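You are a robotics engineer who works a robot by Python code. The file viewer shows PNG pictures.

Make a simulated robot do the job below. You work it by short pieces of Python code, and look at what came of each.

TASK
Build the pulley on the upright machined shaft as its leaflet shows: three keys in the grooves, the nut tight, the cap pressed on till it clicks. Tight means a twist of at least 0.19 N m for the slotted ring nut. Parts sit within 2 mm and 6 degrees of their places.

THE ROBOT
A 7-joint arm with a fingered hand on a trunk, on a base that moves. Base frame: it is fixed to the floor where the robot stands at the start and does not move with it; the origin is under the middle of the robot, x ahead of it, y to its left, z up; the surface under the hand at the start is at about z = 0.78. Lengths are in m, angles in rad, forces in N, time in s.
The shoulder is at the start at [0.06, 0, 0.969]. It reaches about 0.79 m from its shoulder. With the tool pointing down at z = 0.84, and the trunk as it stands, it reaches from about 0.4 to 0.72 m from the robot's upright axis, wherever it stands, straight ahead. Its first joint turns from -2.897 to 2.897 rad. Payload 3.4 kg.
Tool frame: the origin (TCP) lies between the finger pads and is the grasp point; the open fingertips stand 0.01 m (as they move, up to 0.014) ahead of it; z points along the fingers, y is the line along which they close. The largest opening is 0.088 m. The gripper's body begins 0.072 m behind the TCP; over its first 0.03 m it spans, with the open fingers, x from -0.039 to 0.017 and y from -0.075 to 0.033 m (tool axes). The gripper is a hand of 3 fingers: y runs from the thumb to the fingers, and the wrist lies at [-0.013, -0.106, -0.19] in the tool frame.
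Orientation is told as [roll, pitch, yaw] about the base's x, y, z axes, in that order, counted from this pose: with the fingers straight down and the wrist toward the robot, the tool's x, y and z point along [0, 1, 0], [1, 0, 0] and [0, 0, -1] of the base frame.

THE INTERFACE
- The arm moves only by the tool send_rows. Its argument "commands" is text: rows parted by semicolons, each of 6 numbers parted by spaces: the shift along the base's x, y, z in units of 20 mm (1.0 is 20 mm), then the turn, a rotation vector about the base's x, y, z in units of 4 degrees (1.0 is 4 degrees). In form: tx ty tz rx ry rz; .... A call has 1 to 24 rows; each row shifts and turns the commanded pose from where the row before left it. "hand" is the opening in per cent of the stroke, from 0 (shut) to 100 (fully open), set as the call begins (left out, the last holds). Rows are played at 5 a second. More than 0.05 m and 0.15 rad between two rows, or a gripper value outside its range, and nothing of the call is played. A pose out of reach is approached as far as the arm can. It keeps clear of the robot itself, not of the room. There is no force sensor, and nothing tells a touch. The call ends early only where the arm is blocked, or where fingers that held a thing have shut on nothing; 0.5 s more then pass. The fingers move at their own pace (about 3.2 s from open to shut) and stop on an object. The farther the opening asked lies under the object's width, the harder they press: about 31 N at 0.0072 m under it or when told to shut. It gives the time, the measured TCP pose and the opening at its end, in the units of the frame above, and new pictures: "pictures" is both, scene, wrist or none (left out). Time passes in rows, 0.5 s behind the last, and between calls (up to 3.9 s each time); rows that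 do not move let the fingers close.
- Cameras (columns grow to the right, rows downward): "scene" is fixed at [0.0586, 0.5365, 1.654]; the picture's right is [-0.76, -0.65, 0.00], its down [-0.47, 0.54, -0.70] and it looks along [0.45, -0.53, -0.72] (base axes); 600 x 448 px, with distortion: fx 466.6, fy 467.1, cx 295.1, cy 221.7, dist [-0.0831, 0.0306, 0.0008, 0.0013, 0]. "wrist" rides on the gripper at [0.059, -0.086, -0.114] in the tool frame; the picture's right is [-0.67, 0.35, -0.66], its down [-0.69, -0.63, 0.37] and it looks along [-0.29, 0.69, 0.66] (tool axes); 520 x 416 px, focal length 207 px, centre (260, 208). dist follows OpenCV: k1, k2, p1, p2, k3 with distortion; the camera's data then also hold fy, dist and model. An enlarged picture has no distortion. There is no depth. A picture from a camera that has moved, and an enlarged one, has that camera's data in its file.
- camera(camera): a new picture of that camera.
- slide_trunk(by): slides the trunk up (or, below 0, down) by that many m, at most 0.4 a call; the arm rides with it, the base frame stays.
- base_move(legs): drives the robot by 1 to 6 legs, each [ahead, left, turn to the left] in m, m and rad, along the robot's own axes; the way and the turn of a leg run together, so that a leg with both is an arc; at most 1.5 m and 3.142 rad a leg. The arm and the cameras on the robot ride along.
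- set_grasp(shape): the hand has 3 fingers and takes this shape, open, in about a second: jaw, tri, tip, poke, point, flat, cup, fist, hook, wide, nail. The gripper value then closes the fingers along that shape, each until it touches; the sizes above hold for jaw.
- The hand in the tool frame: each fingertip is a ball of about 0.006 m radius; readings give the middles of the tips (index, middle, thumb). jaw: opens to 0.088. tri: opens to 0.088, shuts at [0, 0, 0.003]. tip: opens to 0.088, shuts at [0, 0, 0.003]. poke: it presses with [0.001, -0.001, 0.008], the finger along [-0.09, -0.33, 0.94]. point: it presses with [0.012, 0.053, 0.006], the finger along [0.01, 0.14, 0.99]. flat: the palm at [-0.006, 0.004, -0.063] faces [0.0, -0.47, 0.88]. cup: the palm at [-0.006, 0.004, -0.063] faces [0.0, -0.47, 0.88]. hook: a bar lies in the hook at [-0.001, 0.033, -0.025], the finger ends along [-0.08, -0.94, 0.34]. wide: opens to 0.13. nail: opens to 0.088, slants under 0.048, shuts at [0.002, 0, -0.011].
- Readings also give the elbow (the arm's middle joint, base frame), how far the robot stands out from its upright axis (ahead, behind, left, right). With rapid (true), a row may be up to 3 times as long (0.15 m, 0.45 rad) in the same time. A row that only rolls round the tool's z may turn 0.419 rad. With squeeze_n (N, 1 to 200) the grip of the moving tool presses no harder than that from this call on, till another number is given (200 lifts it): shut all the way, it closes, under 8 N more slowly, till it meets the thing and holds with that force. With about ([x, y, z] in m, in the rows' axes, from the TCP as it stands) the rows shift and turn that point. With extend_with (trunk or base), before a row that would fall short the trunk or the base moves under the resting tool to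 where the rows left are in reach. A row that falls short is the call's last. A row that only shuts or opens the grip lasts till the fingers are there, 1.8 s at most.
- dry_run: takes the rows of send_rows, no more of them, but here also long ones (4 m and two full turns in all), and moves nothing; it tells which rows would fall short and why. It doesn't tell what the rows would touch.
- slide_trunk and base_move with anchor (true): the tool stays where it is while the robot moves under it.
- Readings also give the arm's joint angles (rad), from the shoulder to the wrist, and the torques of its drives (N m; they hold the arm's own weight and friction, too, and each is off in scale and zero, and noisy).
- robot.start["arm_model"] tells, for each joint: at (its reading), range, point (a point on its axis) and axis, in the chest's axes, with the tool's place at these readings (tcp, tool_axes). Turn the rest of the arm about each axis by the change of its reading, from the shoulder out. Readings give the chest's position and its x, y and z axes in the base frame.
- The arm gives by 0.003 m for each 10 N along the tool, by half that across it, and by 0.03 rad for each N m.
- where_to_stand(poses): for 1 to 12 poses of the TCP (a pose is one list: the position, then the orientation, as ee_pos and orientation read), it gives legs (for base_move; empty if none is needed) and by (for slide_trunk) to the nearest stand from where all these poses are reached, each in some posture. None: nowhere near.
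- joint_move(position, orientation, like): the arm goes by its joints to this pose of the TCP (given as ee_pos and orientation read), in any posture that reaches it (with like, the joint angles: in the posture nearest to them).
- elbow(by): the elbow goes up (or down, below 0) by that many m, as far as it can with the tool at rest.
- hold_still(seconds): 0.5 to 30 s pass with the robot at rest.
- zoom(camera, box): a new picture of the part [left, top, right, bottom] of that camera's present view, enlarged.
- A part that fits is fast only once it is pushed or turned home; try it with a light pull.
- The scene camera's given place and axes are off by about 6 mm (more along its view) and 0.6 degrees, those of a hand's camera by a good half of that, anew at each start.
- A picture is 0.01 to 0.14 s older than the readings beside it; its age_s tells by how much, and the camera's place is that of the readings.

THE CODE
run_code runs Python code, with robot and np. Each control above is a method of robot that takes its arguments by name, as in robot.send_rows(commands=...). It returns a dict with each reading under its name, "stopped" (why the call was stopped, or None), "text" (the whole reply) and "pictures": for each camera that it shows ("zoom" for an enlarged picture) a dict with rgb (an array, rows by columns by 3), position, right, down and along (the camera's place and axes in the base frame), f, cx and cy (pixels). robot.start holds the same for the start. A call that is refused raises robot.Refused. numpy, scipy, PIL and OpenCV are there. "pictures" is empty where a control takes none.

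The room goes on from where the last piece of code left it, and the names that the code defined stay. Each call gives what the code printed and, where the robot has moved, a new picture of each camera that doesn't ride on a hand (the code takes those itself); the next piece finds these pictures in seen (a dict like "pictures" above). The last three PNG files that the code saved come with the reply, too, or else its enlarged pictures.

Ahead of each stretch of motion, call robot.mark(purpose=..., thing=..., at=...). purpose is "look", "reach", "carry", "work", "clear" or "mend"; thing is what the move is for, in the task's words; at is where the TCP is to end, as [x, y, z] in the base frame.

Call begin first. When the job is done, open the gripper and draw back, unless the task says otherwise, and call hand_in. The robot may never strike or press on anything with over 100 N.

Request:
begin()

```text
The code runs in /workdir/runs/start0.
time: 0.0
ee_pos: [0.2907, -0.1716, 1.1805]
orientation: [-0.001, 0.0, 0.001]
grip_width: 0.0875
shape: jaw
fingertips: [[0.0059, 0.0488, 0.0025], [-0.0092, 0.0499, 0.0032], [0.0003, -0.0499, 0.001]]
joint angles: [0.469, -0.365, -0.319, 1.539, 0.333, 1.482, -0.745]
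joint torques: [-0.1, -1.69, 0.41, -6.35, 0.31, -0.31, 0.03]
elbow: [-0.0005, 0.0189, 1.2201]
trunk travel left (down, up): [-0.442, 0.148]
robot x, y, heading: [0.0013, 0.0015, -0.001]
stands out: [0.355, 0.245, 0.24, 0.236]
chest position: [-0.001, -0.0012, 0.9691]
chest axes: [[1.0, 0.0, 0.0008], [0.0, 1.0, -0.0003], [-0.0008, 0.0003, 1.0]]
at 0 s; pictures: scene
```

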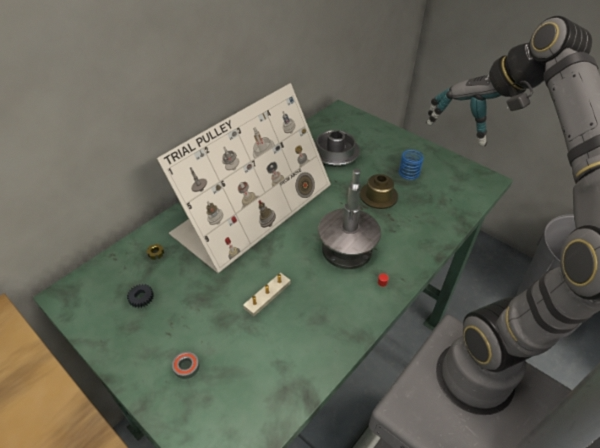

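```python
from PIL import Image
import json
def save(p,name):
    Image.fromarray(p['rgb']).save(name)
print(robot.start.keys())
print(robot.start['arm_model'])
r=robot.zoom(camera='scene',box=[150,75,340,275]); p=r['pictures']['zoom']; print(p['rgb'].shape, {k:v for k,v in p.items() if k!='rgb'}); save(p,'a.png')
r=robot.camera(camera='wrist'); p=r['pictures']['wrist']; save(p,'w.png');print({k:v for k,v in p.items() if k!='rgb'})
```

```text
dict_keys(['stopped', 'text', 'time', 'ee_pos', 'orientation', 'grip_width', 'shape', 'fingertips', 'joint angles', 'joint torques', 'elbow', 'trunk travel left (down, up)', 'robot x, y, heading', 'stands out', 'chest position', 'chest axes', 'pictures', 'arm_model'])
{'at': [0.46984, -0.36565, -0.31852, 1.53886, 0.33371, 1.48126, -0.74508], 'range': [[-2.86234, 2.86234], [-1.46608, 2.05949], [-2.56563, 2.56563], [0.03491, 2.56563], [-2.86234, 2.86234], [-2.00713, 2.00713], [-3.00197, 3.00197]], 'point': [[0.0607, -0.0003, -0.1532], [0.0608, -0.0003, 0.0003], [0.036, 0.0123, 0.0733], [0.0002, 0.0184, 0.2552], [0.0521, -0.0425, 0.3234], [0.1871, -0.1851, 0.4012], [0.2291, -0.1851, 0.3453]], 'axis': [[-0.0008, 0.0003, -1.0], [0.4528, 0.8916, -0.0001], [-0.318, 0.1616, 0.9342], [0.6909, 0.7143, 0.1117], [0.6388, -0.6755, 0.3684], [0.5419, 0.7349, 0.4078], [0.6012, 0.0002, -0.7991]], 'slides': [False, False, False, False, False, False, False], 'tcp': [0.2928, -0.1724, 0.2113], 'tool_axes': [[0.0001, 1.0, 0.0003], [1.0, -0.0001, -0.0008], [-0.0008, 0.0003, -1.0]]}
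(447, 600, 3) {'position': array([0.0586, 0.5365, 1.654 ]), 'right': array([-0.7582, -0.652 ,  0.    ]), 'down': array([-0.4679,  0.5442, -0.6963]), 'along': array([ 0.454 , -0.528 , -0.7177]), 'f': 1028.0, 'cx': 412.9, 'cy': 328.4, 'age_s': 0.107}
{'position': array([ 0.205 , -0.1127,  1.2933]), 'right': array([ 0.3473, -0.6692,  0.6569]), 'down': array([-0.6288, -0.6858, -0.3663]), 'along': array([ 0.6957, -0.2859, -0.6589]), 'f': 206.6, 'cx': 260.0, 'cy': 208.0, 'age_s': 0.095}
at 0 s; pictures: a.png, w.png
```

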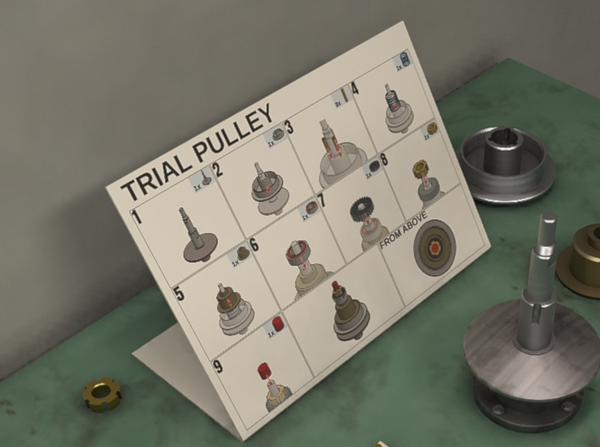

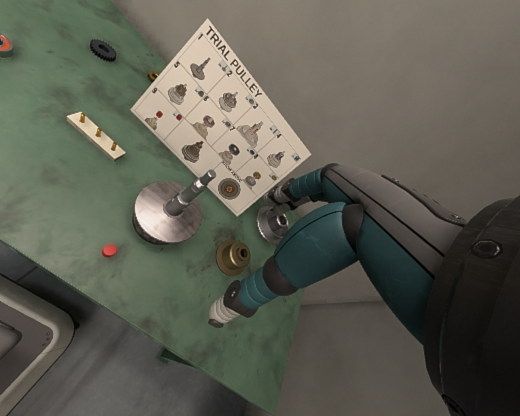

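```python
def Z(cam,box,name=None):
    r=robot.zoom(camera=cam,box=[float(b) for b in box]); p=r['pictures']['zoom']
    if name: save(p,name)
    return p
Z('scene',[170,125,250,200],'a.png');Z('scene',[235,90,315,165],'b.png');Z('scene',[185,170,265,245],'c.png')
```

```text
at 0 s; pictures: a.png, b.png, c.png
```

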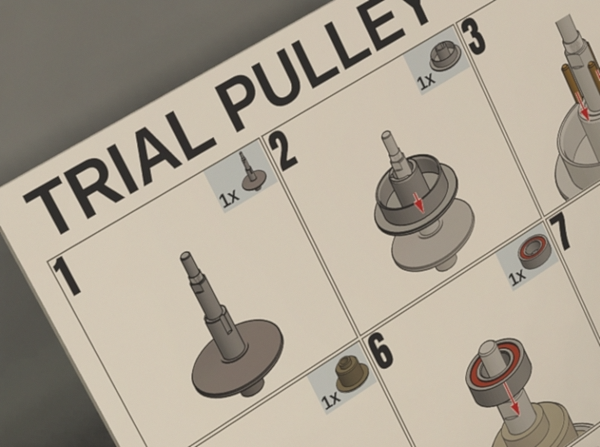

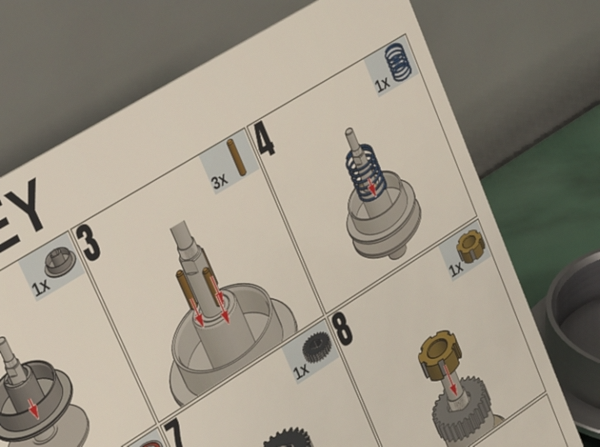

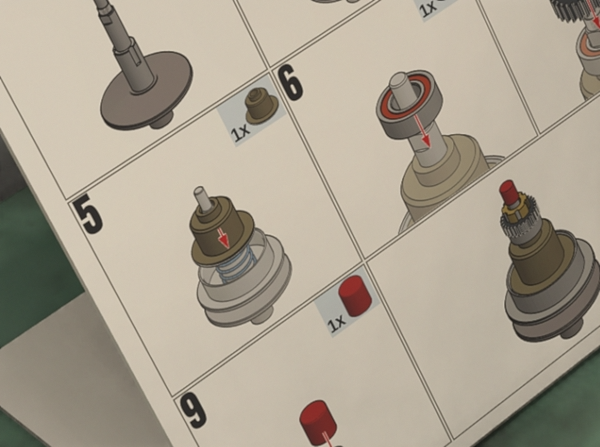

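```python
Z('scene',[250,135,330,210],'a.png');Z('scene',[205,195,285,270],'b.png');Z('wrist',[130,20,310,220],'c.png')
```

```text
at 0 s; pictures: a.png, b.png, c.png
```

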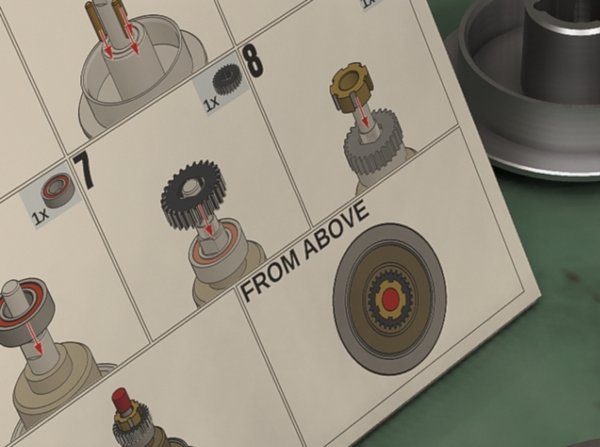

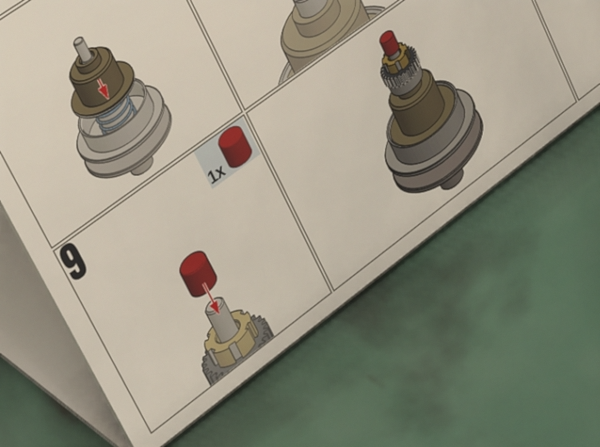

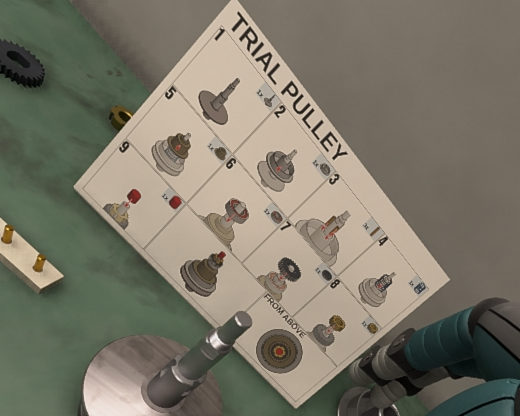

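```python
P={}
P['shaft']=Z('scene',[290,165,425,275],'a.png');P['sheave']=Z('scene',[305,120,375,172],'b.png');P['cover']=Z('scene',[350,140,440,212],'c.png')
```

```text
at 0 s; pictures: a.png, b.png, c.png
```

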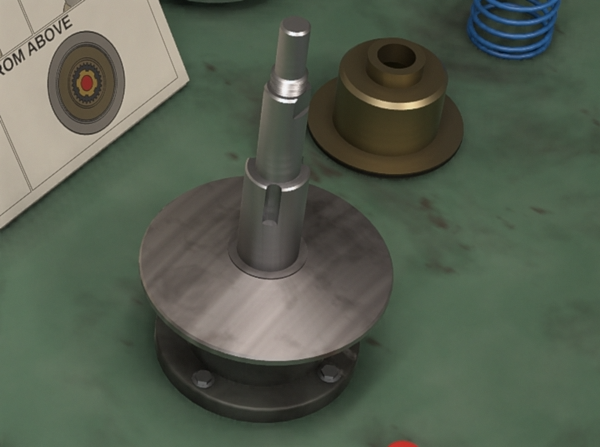

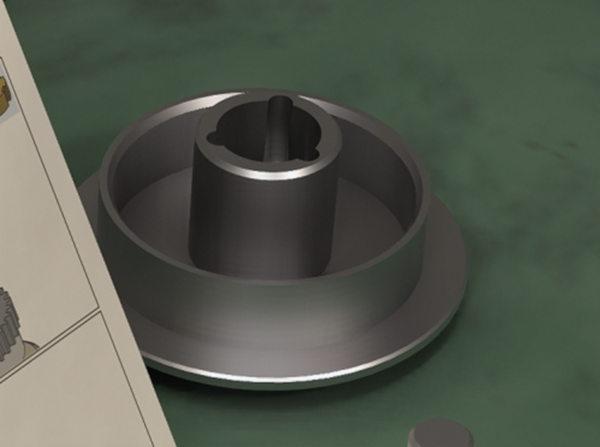

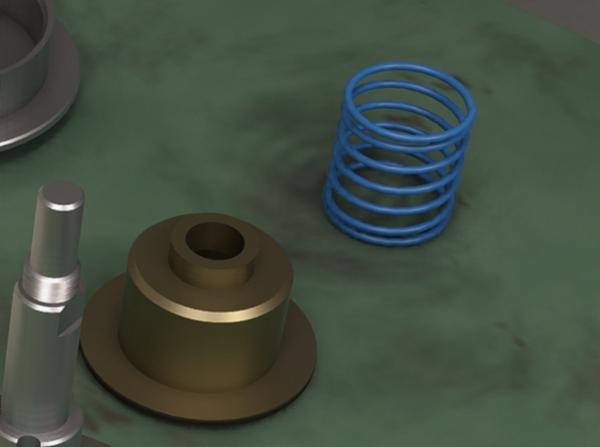

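```python
P['keys']=Z('scene',[232,265,302,320],'a.png');P['gear']=Z('scene',[105,238,195,312],'b.png');P['bearing']=Z('scene',[155,340,215,386],'c.png')
```

```text
at 0 s; pictures: a.png, b.png, c.png
```

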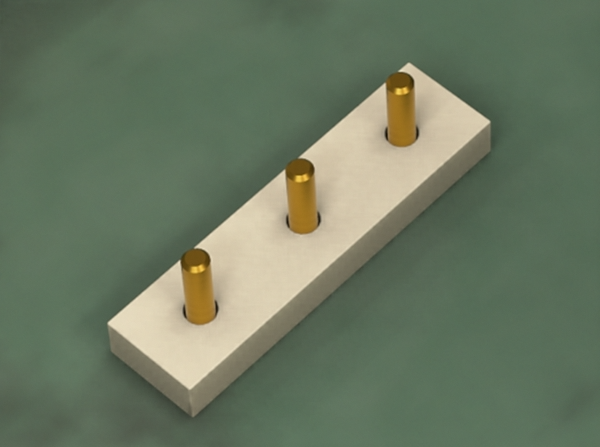

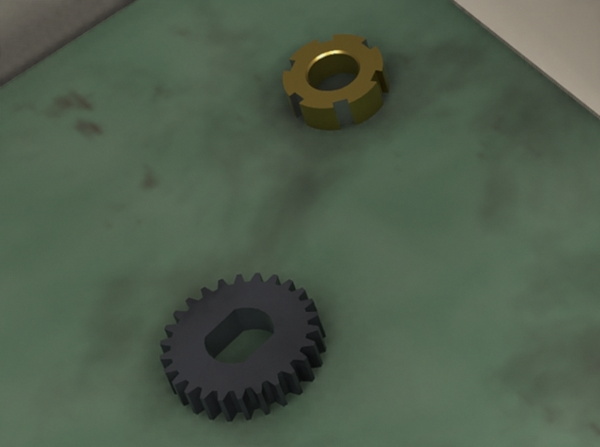

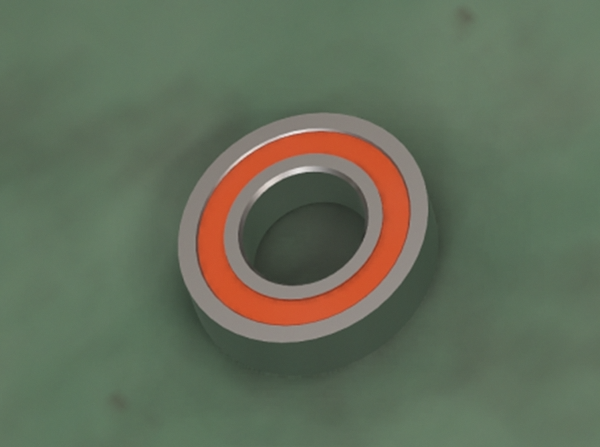

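```python
P['shaft2']=Z('scene',[315,168,395,240],'a.png');P['wshaft']=Z('wrist',[130,160,230,250],'b.png');P['wsheave']=Z('wrist',[210,195,310,280],'c.png')
```

```text
at 0 s; pictures: a.png, b.png, c.png
```

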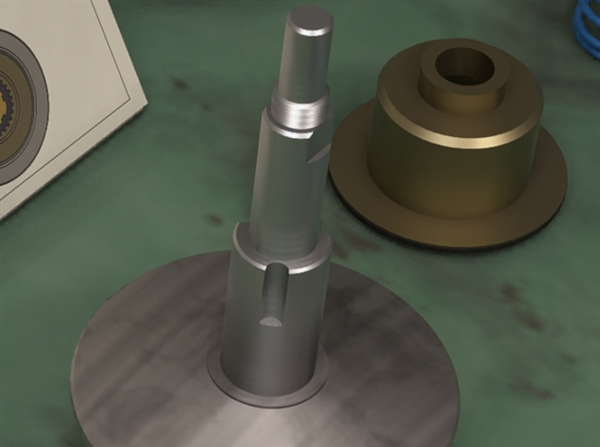

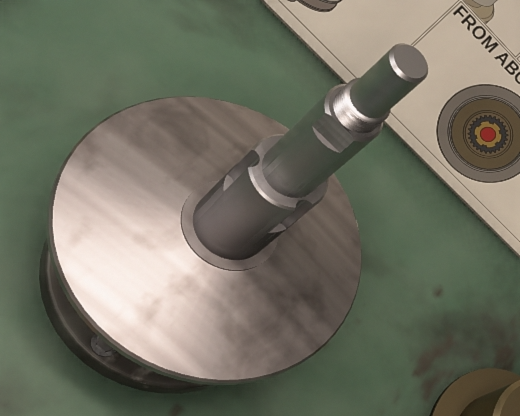

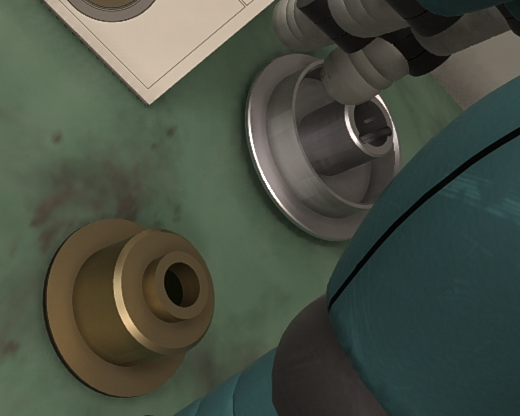

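```python
import cv2, scipy
from scipy.spatial.transform import Rotation as Rot
from scipy.optimize import least_squares
np.set_printoptions(precision=4,suppress=True,linewidth=150)
def camR(p): return np.array([p['right'],p['down'],p['along']]).T
def ray(p,u,v):
    d=camR(p)@np.array([(u-p['cx'])/p['f'],(v-p['cy'])/p['f'],1.]); return np.array(p['position']),d/np.linalg.norm(d)
def proj(p,X):
    q=(np.atleast_2d(X)-p['position'])@camR(p); return np.c_[p['cx']+p['f']*q[:,0]/q[:,2],p['cy']+p['f']*q[:,1]/q[:,2]]
def onz(p,u,v,z):
    o,d=ray(p,u,v); return o+d*(z-o[2])/d[2]
def tri(obs):
    A=np.zeros((3,3));b=np.zeros(3);rs=[]
    for p,u,v in obs:
        o,d=ray(p,u,v);M=np.eye(3)-np.outer(d,d);A+=M;b+=M@o;rs.append((o,M))
    X=np.linalg.solve(A,b); return X,[round(1e3*np.linalg.norm(M@(X-o)),2) for o,M in rs]
for k in P: print(k,{a:b for a,b in P[k].items() if a in('f','cx','cy')})
print('shaft top',tri([(P['shaft2'],310,19),(P['wshaft'],408,62)]))
print('cover top',tri([(P['cover'],214,241),(P['wsheave'],182,284)]))
print('sheave top',tri([(P['sheave'],269,133),(P['wsheave'],374,122)]))
for n,k,u,v,z in [('bearing','bearing',303,227,.792),('gear','gear',240,335,.79),('nut','gear',333,70,.79),('spring','cover',390,205,.78),('cover','cover',198,340,.783),('k1','keys',200,312,.79),('k2','keys',303,221,.79),('k3','keys',402,135,.79),('sheave','sheave',262,265,.79),('base','shaft',258,335,.785)]:
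    print(n,onz(P[k],u,v,z))
print(robot.start['text'])
print({k:v for k,v in robot.start['pictures']['scene'].items() if k!='rgb'})
```

```text
shaft {'f': 1884.9, 'cx': 46.0, 'cy': 230.5}
sheave {'f': 3970.8, 'cx': -84.1, 'cy': 869.7}
cover {'f': 2864.7, 'cx': -317.7, 'cy': 506.1}
keys {'f': 3764.0, 'cx': 528.1, 'cy': -349.1}
gear {'f': 2767.9, 'cx': 1172.1, 'cy': -97.2}
bearing {'f': 4358.0, 'cx': 1343.3, 'cy': -1112.3}
shaft2 {'f': 2884.9, 'cx': -71.9, 'cy': 333.4}
wshaft {'f': 955.2, 'cx': 629.8, 'cy': 221.9}
wsheave {'f': 1011.4, 'cx': 260.0, 'cy': 63.6}
shaft top (array([ 0.4527, -0.1177,  1.0325]), [np.float64(2.03), np.float64(2.03)])
cover top (array([ 0.5009, -0.3272,  0.8493]), [np.float64(2.76), np.float64(2.76)])
sheave top (array([ 0.7041, -0.399 ,  0.8562]), [np.float64(3.33), np.float64(3.33)])
bearing [0.5131 0.3467 0.792 ]
gear [0.7238 0.3029 0.79  ]
nut [0.8041 0.1982 0.79  ]
spring [ 0.4869 -0.4755  0.78  ]
cover [ 0.5018 -0.334   0.783 ]
k1 [0.509  0.1502 0.79  ]
k2 [0.5083 0.1097 0.79  ]
k3 [0.5073 0.0697 0.79  ]
sheave [ 0.7072 -0.4067  0.79  ]
base [ 0.4525 -0.1198  0.785 ]
time: 0.0
ee_pos: [0.2907, -0.1716, 1.1805]
orientation: [-0.001, 0.0, 0.001]
grip_width: 0.0875
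shape: jaw
fingertips: [[0.0059, 0.0488, 0.0025], [-0.0092, 0.0499, 0.0032], [0.0003, -0.0499, 0.001]]
joint angles: [0.469, -0.365, -0.319, 1.539, 0.333, 1.482, -0.745]
joint torques: [-0.1, -1.69, 0.41, -6.35, 0.31, -0.31, 0.03]
elbow: [-0.0005, 0.0189, 1.2201]
trunk travel left (down, up): [-0.442, 0.148]
robot x, y, heading: [0.0013, 0.0015, -0.001]
stands out: [0.355, 0.245, 0.24, 0.236]
chest position: [-0.001, -0.0012, 0.9691]
chest axes: [[1.0, 0.0, 0.0008], [0.0, 1.0, -0.0003], [-0.0008, 0.0003, 1.0]]
{'position': array([0.0586, 0.5365, 1.654 ]), 'right': array([-0.7582, -0.652 ,  0.    ]), 'down': array([-0.4679,  0.5442, -0.6963]), 'along': array([ 0.454 , -0.528 , -0.7177]), 'f': 466.6, 'cx': 295.1, 'cy': 221.7, 'fy': 467.1, 'dist': array([-0.0831,  0.0306,  0.0008,  0.0013,  0.    ]), 'model': 'radial', 'age_s': 0.107}
at 0 s; pictures: none, as the robot has not moved
```

```python
import time, pickle
S0=robot.start['pictures']['scene']
def projraw(p,X):
    q=(np.atleast_2d(X)-p['position'])@camR(p); x=q[:,0]/q[:,2]; y=q[:,1]/q[:,2]
    if 'dist' in p:
        k1,k2,p1,p2,k3=p['dist']; r2=x*x+y*y; s=1+k1*r2+k2*r2*r2
        x,y=x*s+2*p1*x*y+p2*(r2+2*x*x), y*s+p1*(r2+2*y*y)+2*p2*x*y
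    return np.c_[p['cx']+p['f']*x,p['cy']+p.get('fy',p['f'])*y],q[:,2]
def mosaic(cam,box,mag=5.0):
    base=S0 if cam=='scene' else dict(f=206.6)
    W,H=(600,448) if cam=='scene' else (520,416)
    tw,th=W/mag*0.92,H/mag*0.92
    nx=int(np.ceil((box[2]-box[0])/tw)); ny=int(np.ceil((box[3]-box[1])/th))
    xs=np.linspace(box[0],max(box[0],box[2]-tw),nx); ys=np.linspace(box[1],max(box[1],box[3]-th),ny)
    T=[Z(cam,[x,y,min(W,x+tw),min(H,y+th)]) for x in xs for y in ys]
    F=base['f']*mag
    x0=min(-t['cx']/t['f'] for t in T);x1=max((t['rgb'].shape[1]-t['cx'])/t['f'] for t in T)
    y0=min(-t['cy']/t['f'] for t in T);y1=max((t['rgb'].shape[0]-t['cy'])/t['f'] for t in T)
    w,h=int((x1-x0)*F),int((y1-y0)*F); acc=np.zeros((h,w,3),np.float32); wt=np.zeros((h,w),np.float32)
    for t in T:
        s=F/t['f']; M=np.array([[s,0,-x0*F-s*t['cx']+0.5*(s-1)],[0,s,-y0*F-s*t['cy']+0.5*(s-1)]])
        hh,ww=t['rgb'].shape[:2]; m=np.minimum.outer(np.minimum(np.arange(hh),np.arange(hh)[::-1]),np.minimum(np.arange(ww),np.arange(ww)[::-1])).astype(np.float32).clip(0,30)
        m2=cv2.warpAffine(m,M,(w,h)); acc+=cv2.warpAffine(t['rgb'].astype(np.float32),M,(w,h),flags=cv2.INTER_CUBIC,borderMode=cv2.BORDER_REPLICATE)*m2[...,None]; wt+=m2
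    out={k:T[0][k] for k in('position','right','down','along')}; out.update(f=F,cx=-x0*F,cy=-y0*F,rgb=(acc/np.maximum(wt,1e-6)[...,None]).clip(0,255).astype(np.uint8),cam=cam)
    return out
t=time.time(); MS=mosaic('scene',[30,75,520,448],5.0); print(time.time()-t,MS['rgb'].shape)
t=time.time(); MW0=mosaic('wrist',[0,0,340,416],5.0); print(time.time()-t,MW0['rgb'].shape)
save(MS,'a.png');save(MW0,'b.png')
```

```text
20.713315963745117 (1937, 2548, 3)
14.0229012966156 (2079, 1699, 3)
at 0 s; pictures: none, as the robot has not moved
```

View /workdir/runs/start0/a.png

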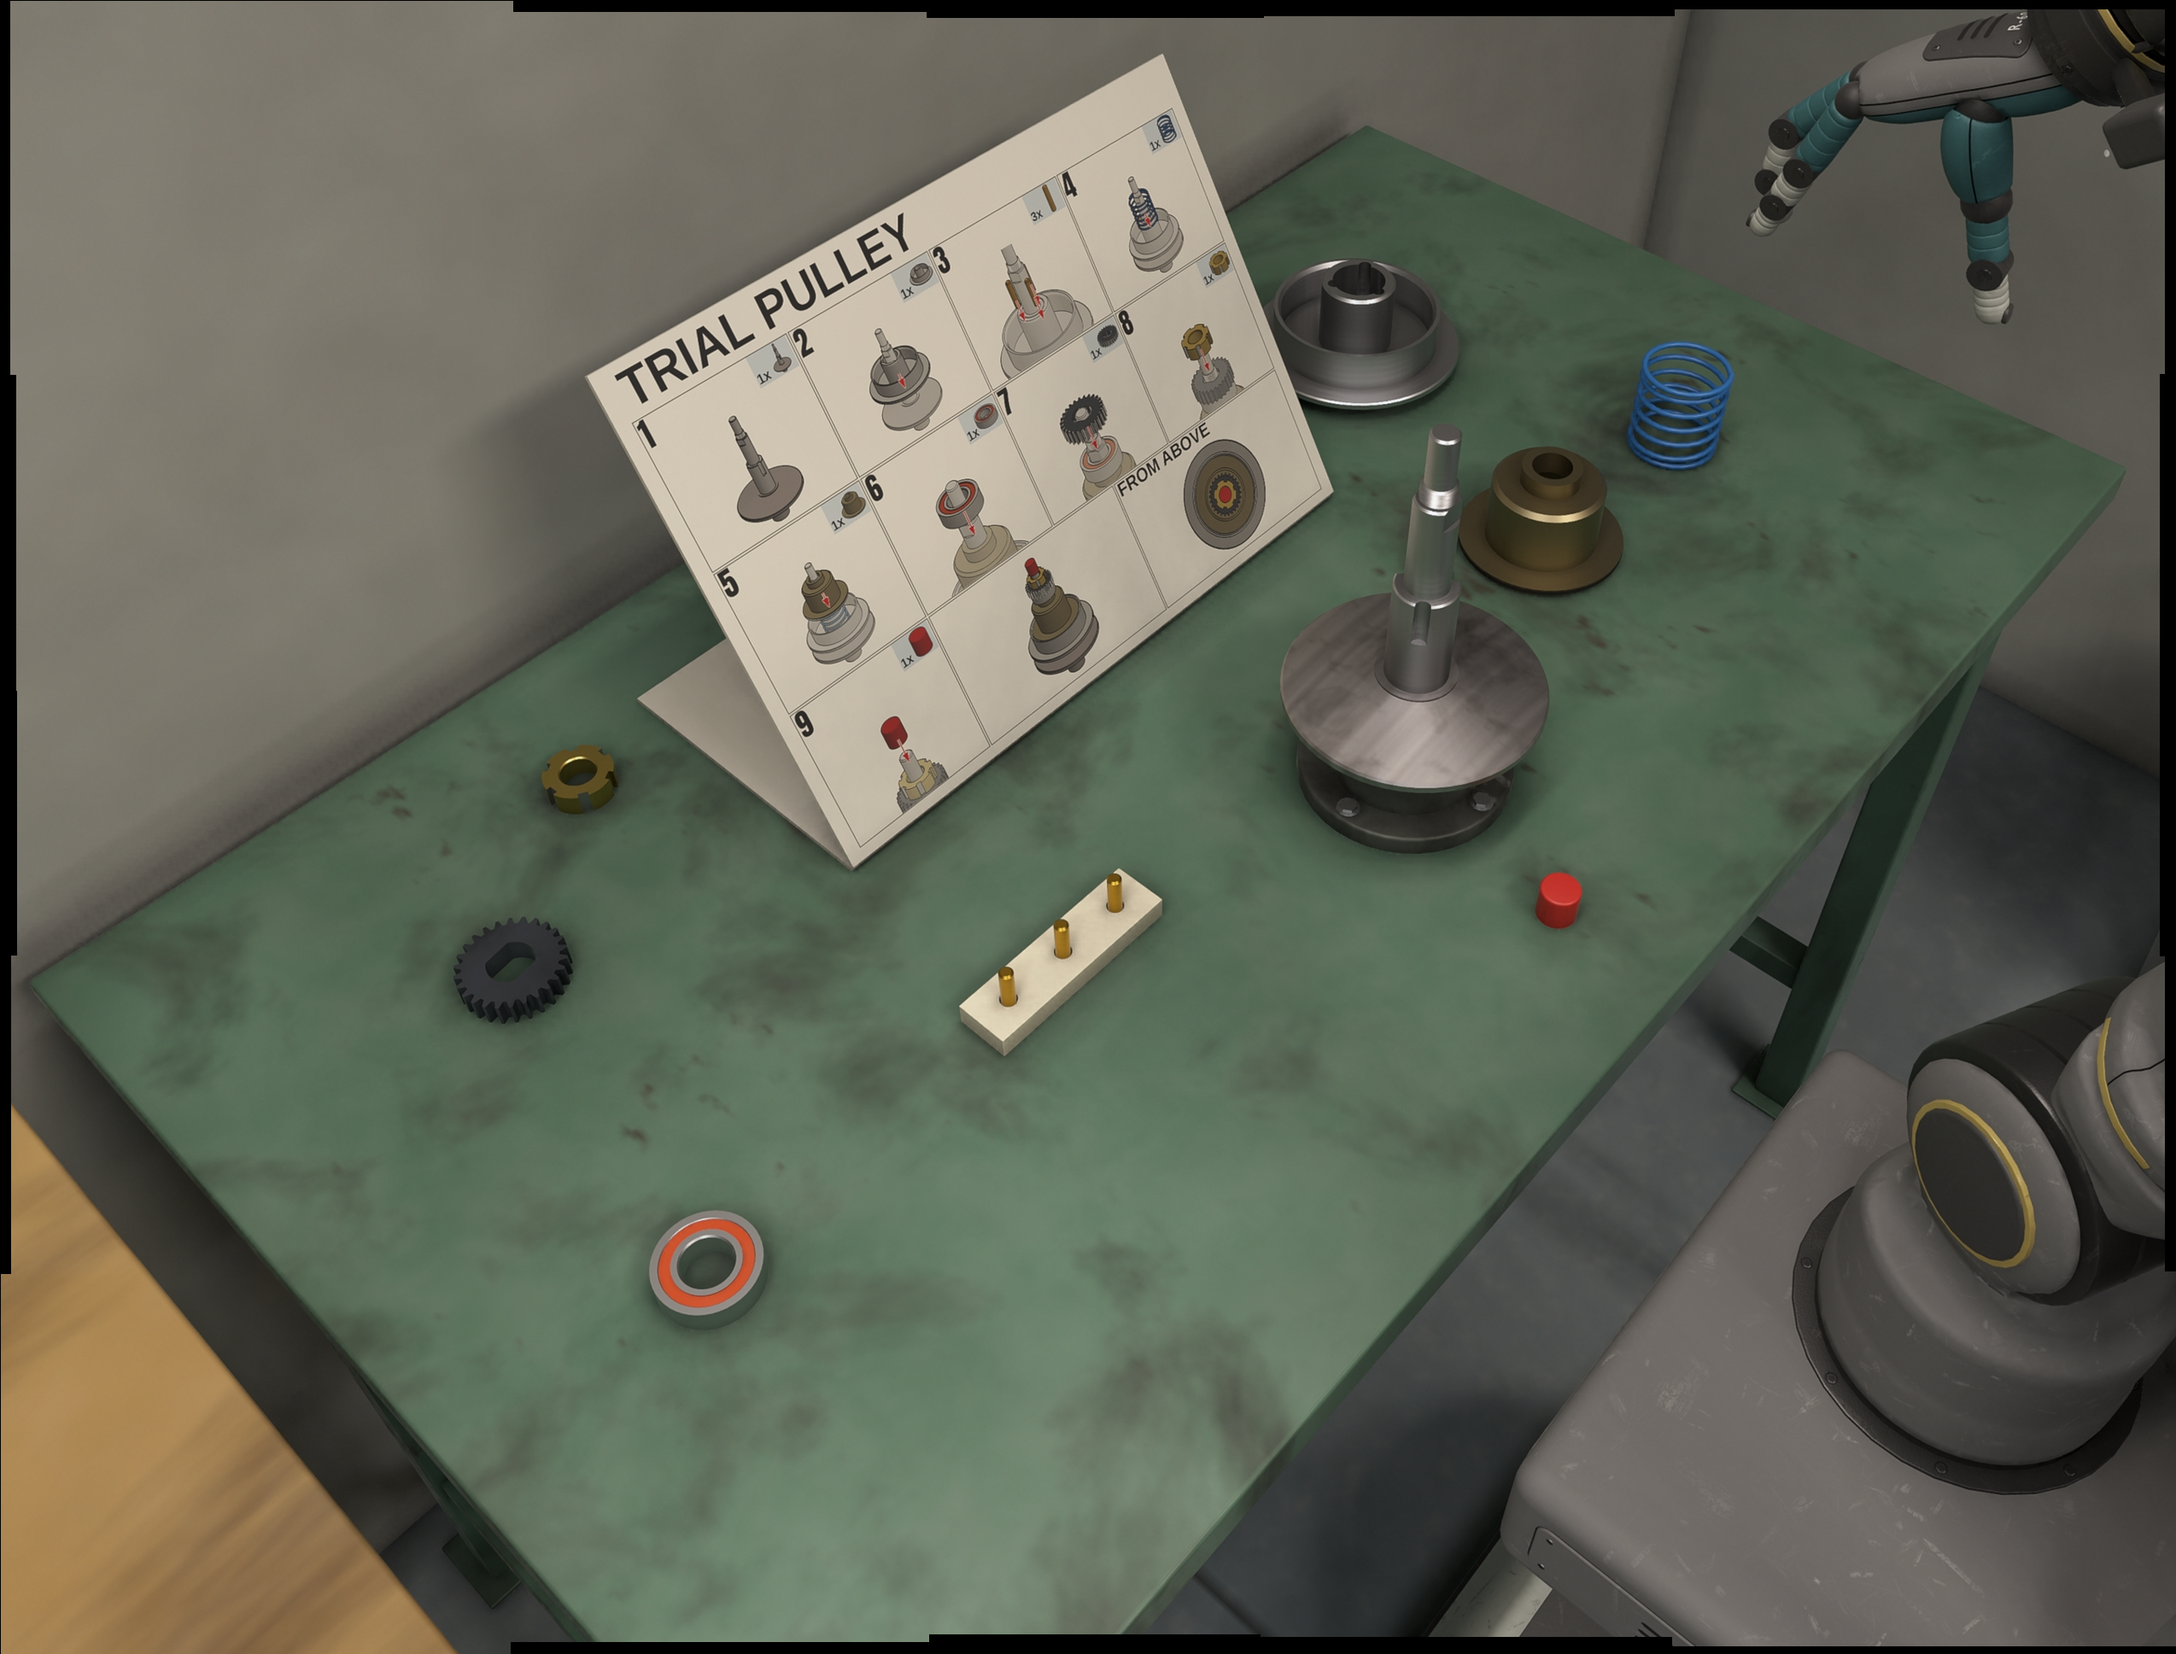

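View /workdir/runs/start0/b.png

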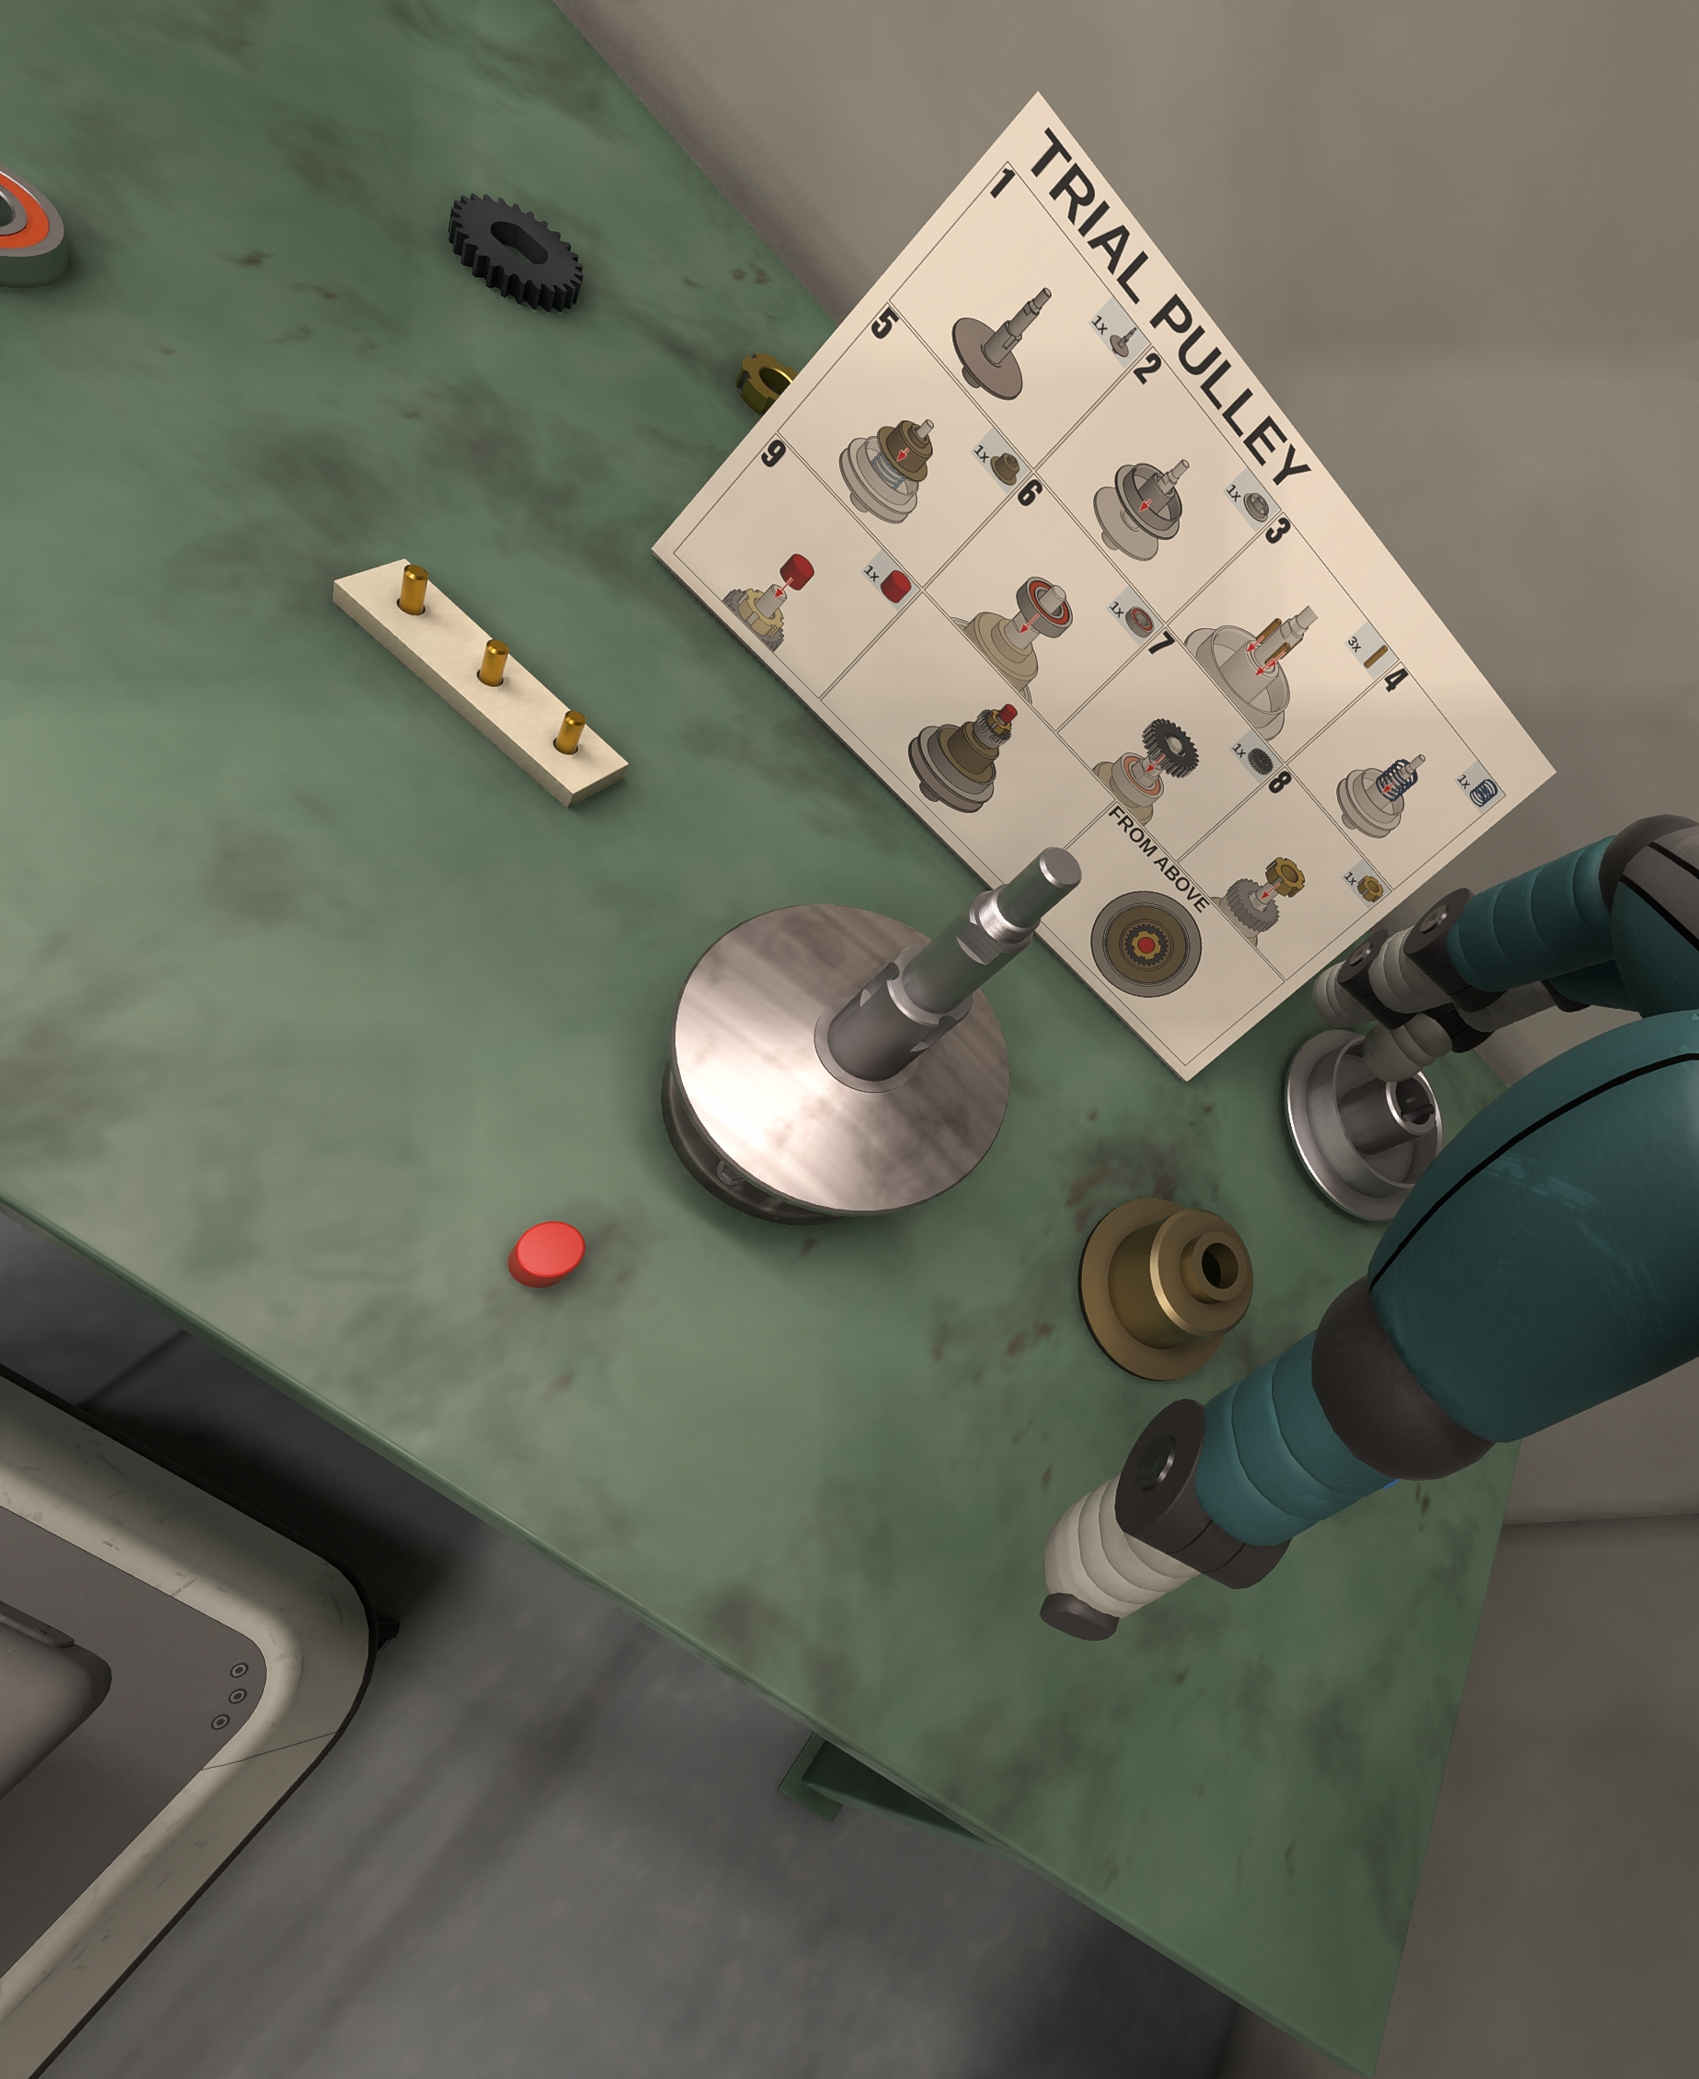

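```python
R0=np.array([[0,1,0],[1,0,0],[0,0,-1.]]).T
def toolR(o): return Rot.from_euler('xyz',o).as_matrix()@R0
def ori(R): return Rot.from_matrix(R@R0.T).as_euler('xyz')
def rv(v): return Rot.from_rotvec(v).as_matrix()
def orth(R):
    u,s,vt=np.linalg.svd(R); return u@vt
def samp(img,uv):
    uv=np.asarray(uv,np.float32); sh=uv.shape[:-1]
    m=uv.reshape(-1,sh[-1],2) if len(sh)>1 else uv[None]
    o=cv2.remap(img,m[...,0]-.5,m[...,1]-.5,cv2.INTER_LINEAR,borderValue=0)
    return o.reshape(sh+img.shape[2:])
def withpose(p,pos,R):
    q=dict(p); q.update(position=np.array(pos),right=R[:,0],down=R[:,1],along=R[:,2]); return q
def rectify(p,O,U,V,nu,nv,blur=0):
    g=O+np.arange(nu)[None,:,None]*U+np.arange(nv)[:,None,None]*V
    X=g.reshape(-1,3); uv=proj(p,X); uv[((X-p['position'])@p['along'])<0.02]=-1e4
    im=p['rgb'].astype(np.float32)
    if blur: im=cv2.GaussianBlur(im,(0,0),blur)
    return samp(im,uv.reshape(nv,nu,2))
k=2548/2210
LC=[]
for a,b in [((595,382),(1038,92)),((1181,55),(1556,772)),((1354,498),(1187,1081)),((866,884),(651,549))]:
    X,e=tri([(MS,a[0]*k,a[1]*k),(MW0,*b)]); LC.append(X); print(X,e)
LC=np.array(LC)
for a in [(30,998),(1388,128),(2159,476),(1138,1658)]: print('table',onz(MS,a[0]*k,a[1]*k,.78))
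def planes(zt,LC):
    ex=LC[2]-LC[3]; ey=LC[0]-LC[3]
    return {'table':(np.array([.28,-.66,zt]),np.array([.001,0,0]),np.array([0,.001,0]),620,1200),
            'leaf':(LC[3],ex/720,ey/500,720,500)}
def match(pa,pb,pl,kind,search=14,half=None):
    O,U,V,nu,nv=pl; A=rectify(pa,*pl,blur=.8);B=rectify(pb,*pl,blur=.8)
    if kind=='table':
        def m(I): return ((I[...,1]>I[...,0]*0.93)&(I[...,1]>I[...,2]*1.06)&(I[...,1]>35)&(I[...,2]>I[...,1]*.6)).astype(np.uint8)
        def f(I):
            g=np.log(I[...,1]+5)-np.log(I[...,0]+5); return cv2.GaussianBlur(g,(0,0),1.0)-cv2.GaussianBlur(g,(0,0),7)
        h=half or 24; st=24; thr=.85
    else:
        def m(I): return (I.sum(2)>10).astype(np.uint8)
        def f(I):
            g=np.log(I.mean(2)+20); return cv2.GaussianBlur(g,(0,0),1.0)-cv2.GaussianBlur(g,(0,0),6)
        h=half or 24; st=40; thr=.9
    ma,mb=m(A),m(B); fa,fb=f(A),f(B); out=[]
    for y in range(h+search,nv-h-search,st):
        for x in range(h+search,nu-h-search,st):
            if ma[y-h:y+h+1,x-h:x+h+1].mean()<.99 or mb[y-h-4:y+h+5,x-h-4:x+h+5].mean()<.99: continue
            t=fa[y-h:y+h+1,x-h:x+h+1]
            gx,gy=np.gradient(t); ev=np.linalg.eigvalsh([[np.mean(gx*gx),np.mean(gx*gy)],[np.mean(gx*gy),np.mean(gy*gy)]])
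            if ev[0]<.2*ev[1] or t.std()<(0.004 if kind=='table' else .02): continue
            c=cv2.matchTemplate(fb[y-h-search:y+h+search+1,x-h-search:x+h+search+1],t,cv2.TM_CCOEFF_NORMED)
            j,i=np.unravel_index(c.argmax(),c.shape)
            if c[j,i]<thr or min(i,j)==0 or max(i,j)==2*search: continue
            g=np.array([c[j,i+1]-c[j,i-1],c[j+1,i]-c[j-1,i]])/2; xy=(c[j+1,i+1]+c[j-1,i-1]-c[j+1,i-1]-c[j-1,i+1])/4
            d=-np.linalg.solve([[c[j,i+1]+c[j,i-1]-2*c[j,i],xy],[xy,c[j+1,i]+c[j-1,i]-2*c[j,i]]],g)
            if abs(d).max()>1: continue
            out.append(np.r_[proj(pa,O+x*U+y*V)[0],proj(pb,O+(x+i-search+d[0])*U+(y+j-search+d[1])*V)[0]])
    return np.array(out).reshape(-1,4)
pl=planes(.78,LC)
m0={kk:match(MS,MW0,pl[kk],kk,search=22) for kk in pl}
print({kk:len(v) for kk,v in m0.items()})
Rt=toolR(robot.start['orientation']); 
HE_p=Rt.T@(MW0['position']-robot.start['ee_pos']); HE_R=orth(Rt.T@camR(MW0)); print(HE_p,HE_R.T)
```

```text
[0.784  0.1393 1.0517] [np.float64(2.46), np.float64(2.46)]
[ 0.7728 -0.2769  1.0508] [np.float64(1.6), np.float64(1.6)]
[ 0.6252 -0.2724  0.7946] [np.float64(2.53), np.float64(2.53)]
[0.6351 0.1442 0.7915] [np.float64(3.13), np.float64(3.13)]
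table [0.9124 0.4735 0.78  ]
table [ 0.8875 -0.66    0.78  ]
table [ 0.2423 -0.6479  0.78  ]
table [0.2619 0.3391 0.78  ]
{'table': 130, 'leaf': 117}
[ 0.0589 -0.0856 -0.1129] [[-0.6702  0.3466 -0.6563]
 [-0.6849 -0.6295  0.367 ]
 [-0.2859  0.6954  0.6593]]
at 0 s; pictures: none, as the robot has not moved
```

```python
r=robot.camera(camera='wrist'); print(r['text'])
VIEWS=[dict(p={a:b for a,b in MW0.items() if a!='rgb'},m=m0,ee=np.array(robot.start['ee_pos']),R=Rt)]
CAL=dict(x=np.zeros(16),nv=0)
ln=np.cross(LC[2]-LC[3],LC[0]-LC[3]); ln/=np.linalg.norm(ln); lo=LC.mean(0); le1=(LC[2]-LC[3])/np.linalg.norm(LC[2]-LC[3]); le2=np.cross(ln,le1)
def scene_c(p,x=None):
    x=CAL['x'] if x is None else x
    return withpose(p,np.array(S0['position'])+x[0:3],rv(x[3:6])@orth(camR(S0)))
def wrist_c(p,x=None,n=np.zeros(6)):
    x=CAL['x'] if x is None else x
    R=orth(camR(p)); return withpose(p,np.array(p['position'])+R@x[6:9]+n[:3],rv(n[3:])@R@rv(x[9:12]))
def plane_of(kind,x):
    if kind=='table': return np.array([0,0,.78+x[12]]),np.array([0,0,1.])
    n=ln+x[14]*le1+x[15]*le2; return lo+ln*x[13],n/np.linalg.norm(n)
def backp(p,uv,pl):
    d=np.c_[(uv[:,0]-p['cx'])/p['f'],(uv[:,1]-p['cy'])/p['f'],np.ones(len(uv))]@camR(p).T
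    return p['position']+d*(((pl[0]-p['position'])@pl[1])/(d@pl[1]))[:,None]
def viewres(v,w,x):
    s=scene_c(MS,x); o=[]
    for kk,m in v['m'].items():
        if len(m)==0: continue
        X=backp(s,m[:,:2],plane_of(kk,x)); Y=backp(w,m[:,2:],plane_of(kk,x))
        d=X-w['position']; d/=np.linalg.norm(d,axis=1)[:,None]; e=Y-X; e-=d*(e*d).sum(1)[:,None]
        e=e/(.0004 if kk=='table' else .0002); nn=np.linalg.norm(e,axis=1)[:,None]+1e-9
        o.append((e/nn*np.sqrt(np.log1p(nn**2))).ravel())
    return np.concatenate(o) if o else np.zeros(0)
SIGN=np.r_[[.0005]*3,[.001]*3]
def BA():
    n=len(VIEWS)
    def res(y):
        x=y[:16]; o=[x/np.r_[[.005]*3,[.008]*3,[.0025]*3,[.004]*3,.01,.02,.05,.05]]
        for i,v in enumerate(VIEWS):
            nz=y[16+6*i:22+6*i]; o+=[nz/SIGN,viewres(v,wrist_c(v['p'],x,nz),x)]
        return np.concatenate(o)
    y0=np.r_[CAL['x'],np.concatenate([v.get('n',np.zeros(6)) for v in VIEWS])]
    s=least_squares(res,y0,x_scale=1e-3,max_nfev=40); CAL['x']=s.x[:16]; sd=np.sqrt(np.diag(np.linalg.inv(s.jac.T@s.jac)))
    print('x',(s.x[:16]*1e3).round(2),'\nsd',(sd[:16]*1e3).round(2))
    for i,v in enumerate(VIEWS):
        v['n']=s.x[16+6*i:22+6*i]; print(i,(v['n']*1e3).round(2),'rms',viewres(v,wrist_c(v['p'],None,v['n']),CAL['x']).std().round(2),{a:len(b) for a,b in v['m'].items()})
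BA()
```

```text
taken
x [-0.98 -2.27  0.37 -3.14  0.02  5.31 -0.41 -0.44  0.01 -7.53  4.   -6.81  1.35 -7.64 12.2   4.04] 
sd [2.98 4.13 3.12 0.58 0.74 3.36 2.27 2.33 2.28 2.34 1.64 2.32 4.31 4.99 2.95 0.84]
0 [ 0.01  0.02 -0.   -0.62  0.27 -0.12] rms 0.26 {'table': 130, 'leaf': 117}
at 0 s; pictures: none, as the robot has not moved
```

```python
WN=dict(n=VIEWS[0]['n'].copy())
def look(cam,X,size,name=None):
    X=np.array(X,float)
    if cam=='scene':
        uv,d=projraw(scene_c(S0),X); h=size/2*466.6/d[0]; W,H=600,448
    else:
        w=wrist_c(robot.camera(camera='wrist')['pictures']['wrist'],None,WN['n']); uv,d=projraw(w,X); h=size/2*206.6/d[0]; W,H=520,416
    u,v=uv[0]; a=h*W/H
    p=Z(cam,[max(0,u-a),max(0,v-h),min(W,u+a),min(H,v+h)])
    raw={a:b for a,b in p.items() if a!='rgb'}
    p=scene_c(p) if cam=='scene' else wrist_c(p,None,WN['n']); p['cam']=cam; p['raw']=raw
    if name: save(p,name)
    return p
def circ(c,r,a0=0,a1=360,n=None,R=None):
    a=np.radians(np.linspace(a0,a1,n or max(8,int(abs(a1-a0)/4)))); P_=np.c_[r*np.cos(a),r*np.sin(a),0*a]
    return np.array(c)+(P_ if R is None else P_@R.T)
def az(p,c): d=np.array(p['position'])-np.r_[c[0],c[1],0]; return np.degrees(np.arctan2(d[1],d[0]))
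def arc(p,c,r,a0=-180,a1=180,R=None,n=None): a=az(p,c); return circ(c,r,a+a0,a+a1,n=n,R=R)
def sil(p,c0,c1,r,side,n=20):
    c0=np.array(c0);c1=np.array(c1);ax=(c1-c0)/np.linalg.norm(c1-c0); d=p['position']-c0; d=d-ax*(d@ax); D=np.linalg.norm(d); d/=D; t=np.cross(ax,d)
    return np.linspace(c0,c1,n)+r*(d*r/D+side*t*np.sqrt(1-(r/D)**2))
def draw(p,curves,name=None,scale=1,col=(0,255,255),dots=True):
    im=cv2.resize(p['rgb'],None,fx=scale,fy=scale,interpolation=cv2.INTER_CUBIC).copy()
    for c in curves:
        uv=proj(p,c)*scale-.5
        if dots:
            for u,v in uv:
                if abs(u)<5000 and abs(v)<5000: cv2.circle(im,(int(u*16),int(v*16)),8,col,-1,cv2.LINE_AA,4)
        else: cv2.polylines(im,[(uv*16).astype(np.int32)],False,col,1,cv2.LINE_AA,4)
    if name: Image.fromarray(im).save(name)
    return im
def efit(model,x0,ws=(8,5,3,2,2),prior=None,ming=2.5,scale=1e-3,quiet=False):
    x=np.array(x0,float); x00=x.copy(); cache={}
    for w in ws:
        obs=[]
        for p,C in model(x):
            if id(p) not in cache: cache[id(p)]=cv2.GaussianBlur(np.sqrt(p['rgb'].astype(np.float32))*16,(0,0),.8)
            uv=proj(p,C); t=np.gradient(uv,axis=0); t/=np.linalg.norm(t,axis=1)[:,None]+1e-12; nr=np.c_[-t[:,1],t[:,0]]
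            s=np.arange(-w-.5,w+.51,.25); pts=uv[:,None]+s[None,:,None]*nr[:,None]
            I=sum(samp(cache[id(p)],pts+k_*t[:,None]) for k_ in(-1,0,1))/3
            g=np.linalg.norm(I[:,4:]-I[:,:-4],axis=2); s=s[2:-2]
            pk=np.zeros_like(g); pk[:,1:-1]=g[:,1:-1]*((g[:,1:-1]>=g[:,2:])&(g[:,1:-1]>=g[:,:-2]))
            j=(pk*np.exp(-.5*(s/w)**2)).argmax(1); gm=pk[np.arange(len(j)),j]; H,W=p['rgb'].shape[:2]
            ok=(gm>ming)&(uv[:,0]>w+2)&(uv[:,0]<W-w-2)&(uv[:,1]>w+2)&(uv[:,1]<H-w-2)
            obs.append((uv+s[j][:,None]*nr,nr,ok))
        def res(y,pr=True):
            o=[(((proj(p,C)-a)*nr).sum(1))[ok] for (p,C),(a,nr,ok) in zip(model(y),obs)]
            if not pr: return o
            o=np.concatenate(o)/.5; o=np.sign(o)*np.sqrt(np.log1p(o*o))
            return np.r_[o,(y-x00)/(np.array(prior) if prior is not None else 1e3*np.array(scale))]
        sol=least_squares(res,x,x_scale=scale,max_nfev=30); x=sol.x
    if not quiet: print('inl',[f"{(abs(r_)<.8).sum()}/{len(o[2])}" for r_,o in zip(res(x,False),obs)],'sd',(np.sqrt(np.diag(np.linalg.pinv(sol.jac.T@sol.jac)))*1e3).round(2))
    return x
def show(model,x,pics,name,scale=1):
    ims=[draw(p,[C for q,C in model(x) if q is p],scale=scale) for p in pics]; h=max(i.shape[0] for i in ims)
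    Image.fromarray(np.hstack([np.pad(i,((0,h-i.shape[0]),(0,0),(0,0))) for i in ims])).save(name)
PC={k_:(wrist_c(v,None,WN['n']) if k_[0]=='w' else scene_c(v)) for k_,v in P.items()}
top,e=tri([(PC['shaft2'],310,19),(PC['wshaft'],408,62)]);print(top,e)
print('cover top',tri([(PC['cover'],214,241),(PC['wsheave'],182,284)]))
print('sheave top',tri([(PC['sheave'],269,133),(PC['wsheave'],374,122)]))
s1=look('scene',top-[0,0,.035],.07,'a.png'); s2=look('scene',top-[0,0,.14],.09,'b.png')
w1=look('wrist',top-[0,0,.035],.07,'c.png'); w2=look('wrist',top-[0,0,.14],.09)
def hz(p,u,v,c,r):
    # hit of a pixel ray on a vertical cylinder (near side): z, azimuth
    o,d=ray(p,u,v); q=o[:2]-np.array(c[:2]); a=d[:2]@d[:2]; b=q@d[:2]; cc=q@q-r*r; t=(-b-np.sqrt(max(0,b*b-a*cc)))/a; X=o+t*d
    return round(X[2],4),round(np.degrees(np.arctan2(X[1]-c[1],X[0]-c[0])),1)
```

```text
[ 0.4545 -0.1209  1.0317] [np.float64(0.38), np.float64(0.38)]
cover top (array([ 0.5059, -0.3362,  0.8442]), [np.float64(0.05), np.float64(0.05)])
sheave top (array([ 0.7161, -0.4125,  0.8468]), [np.float64(1.29), np.float64(1.29)])
at 0 s; pictures: a.png, b.png, c.png
```

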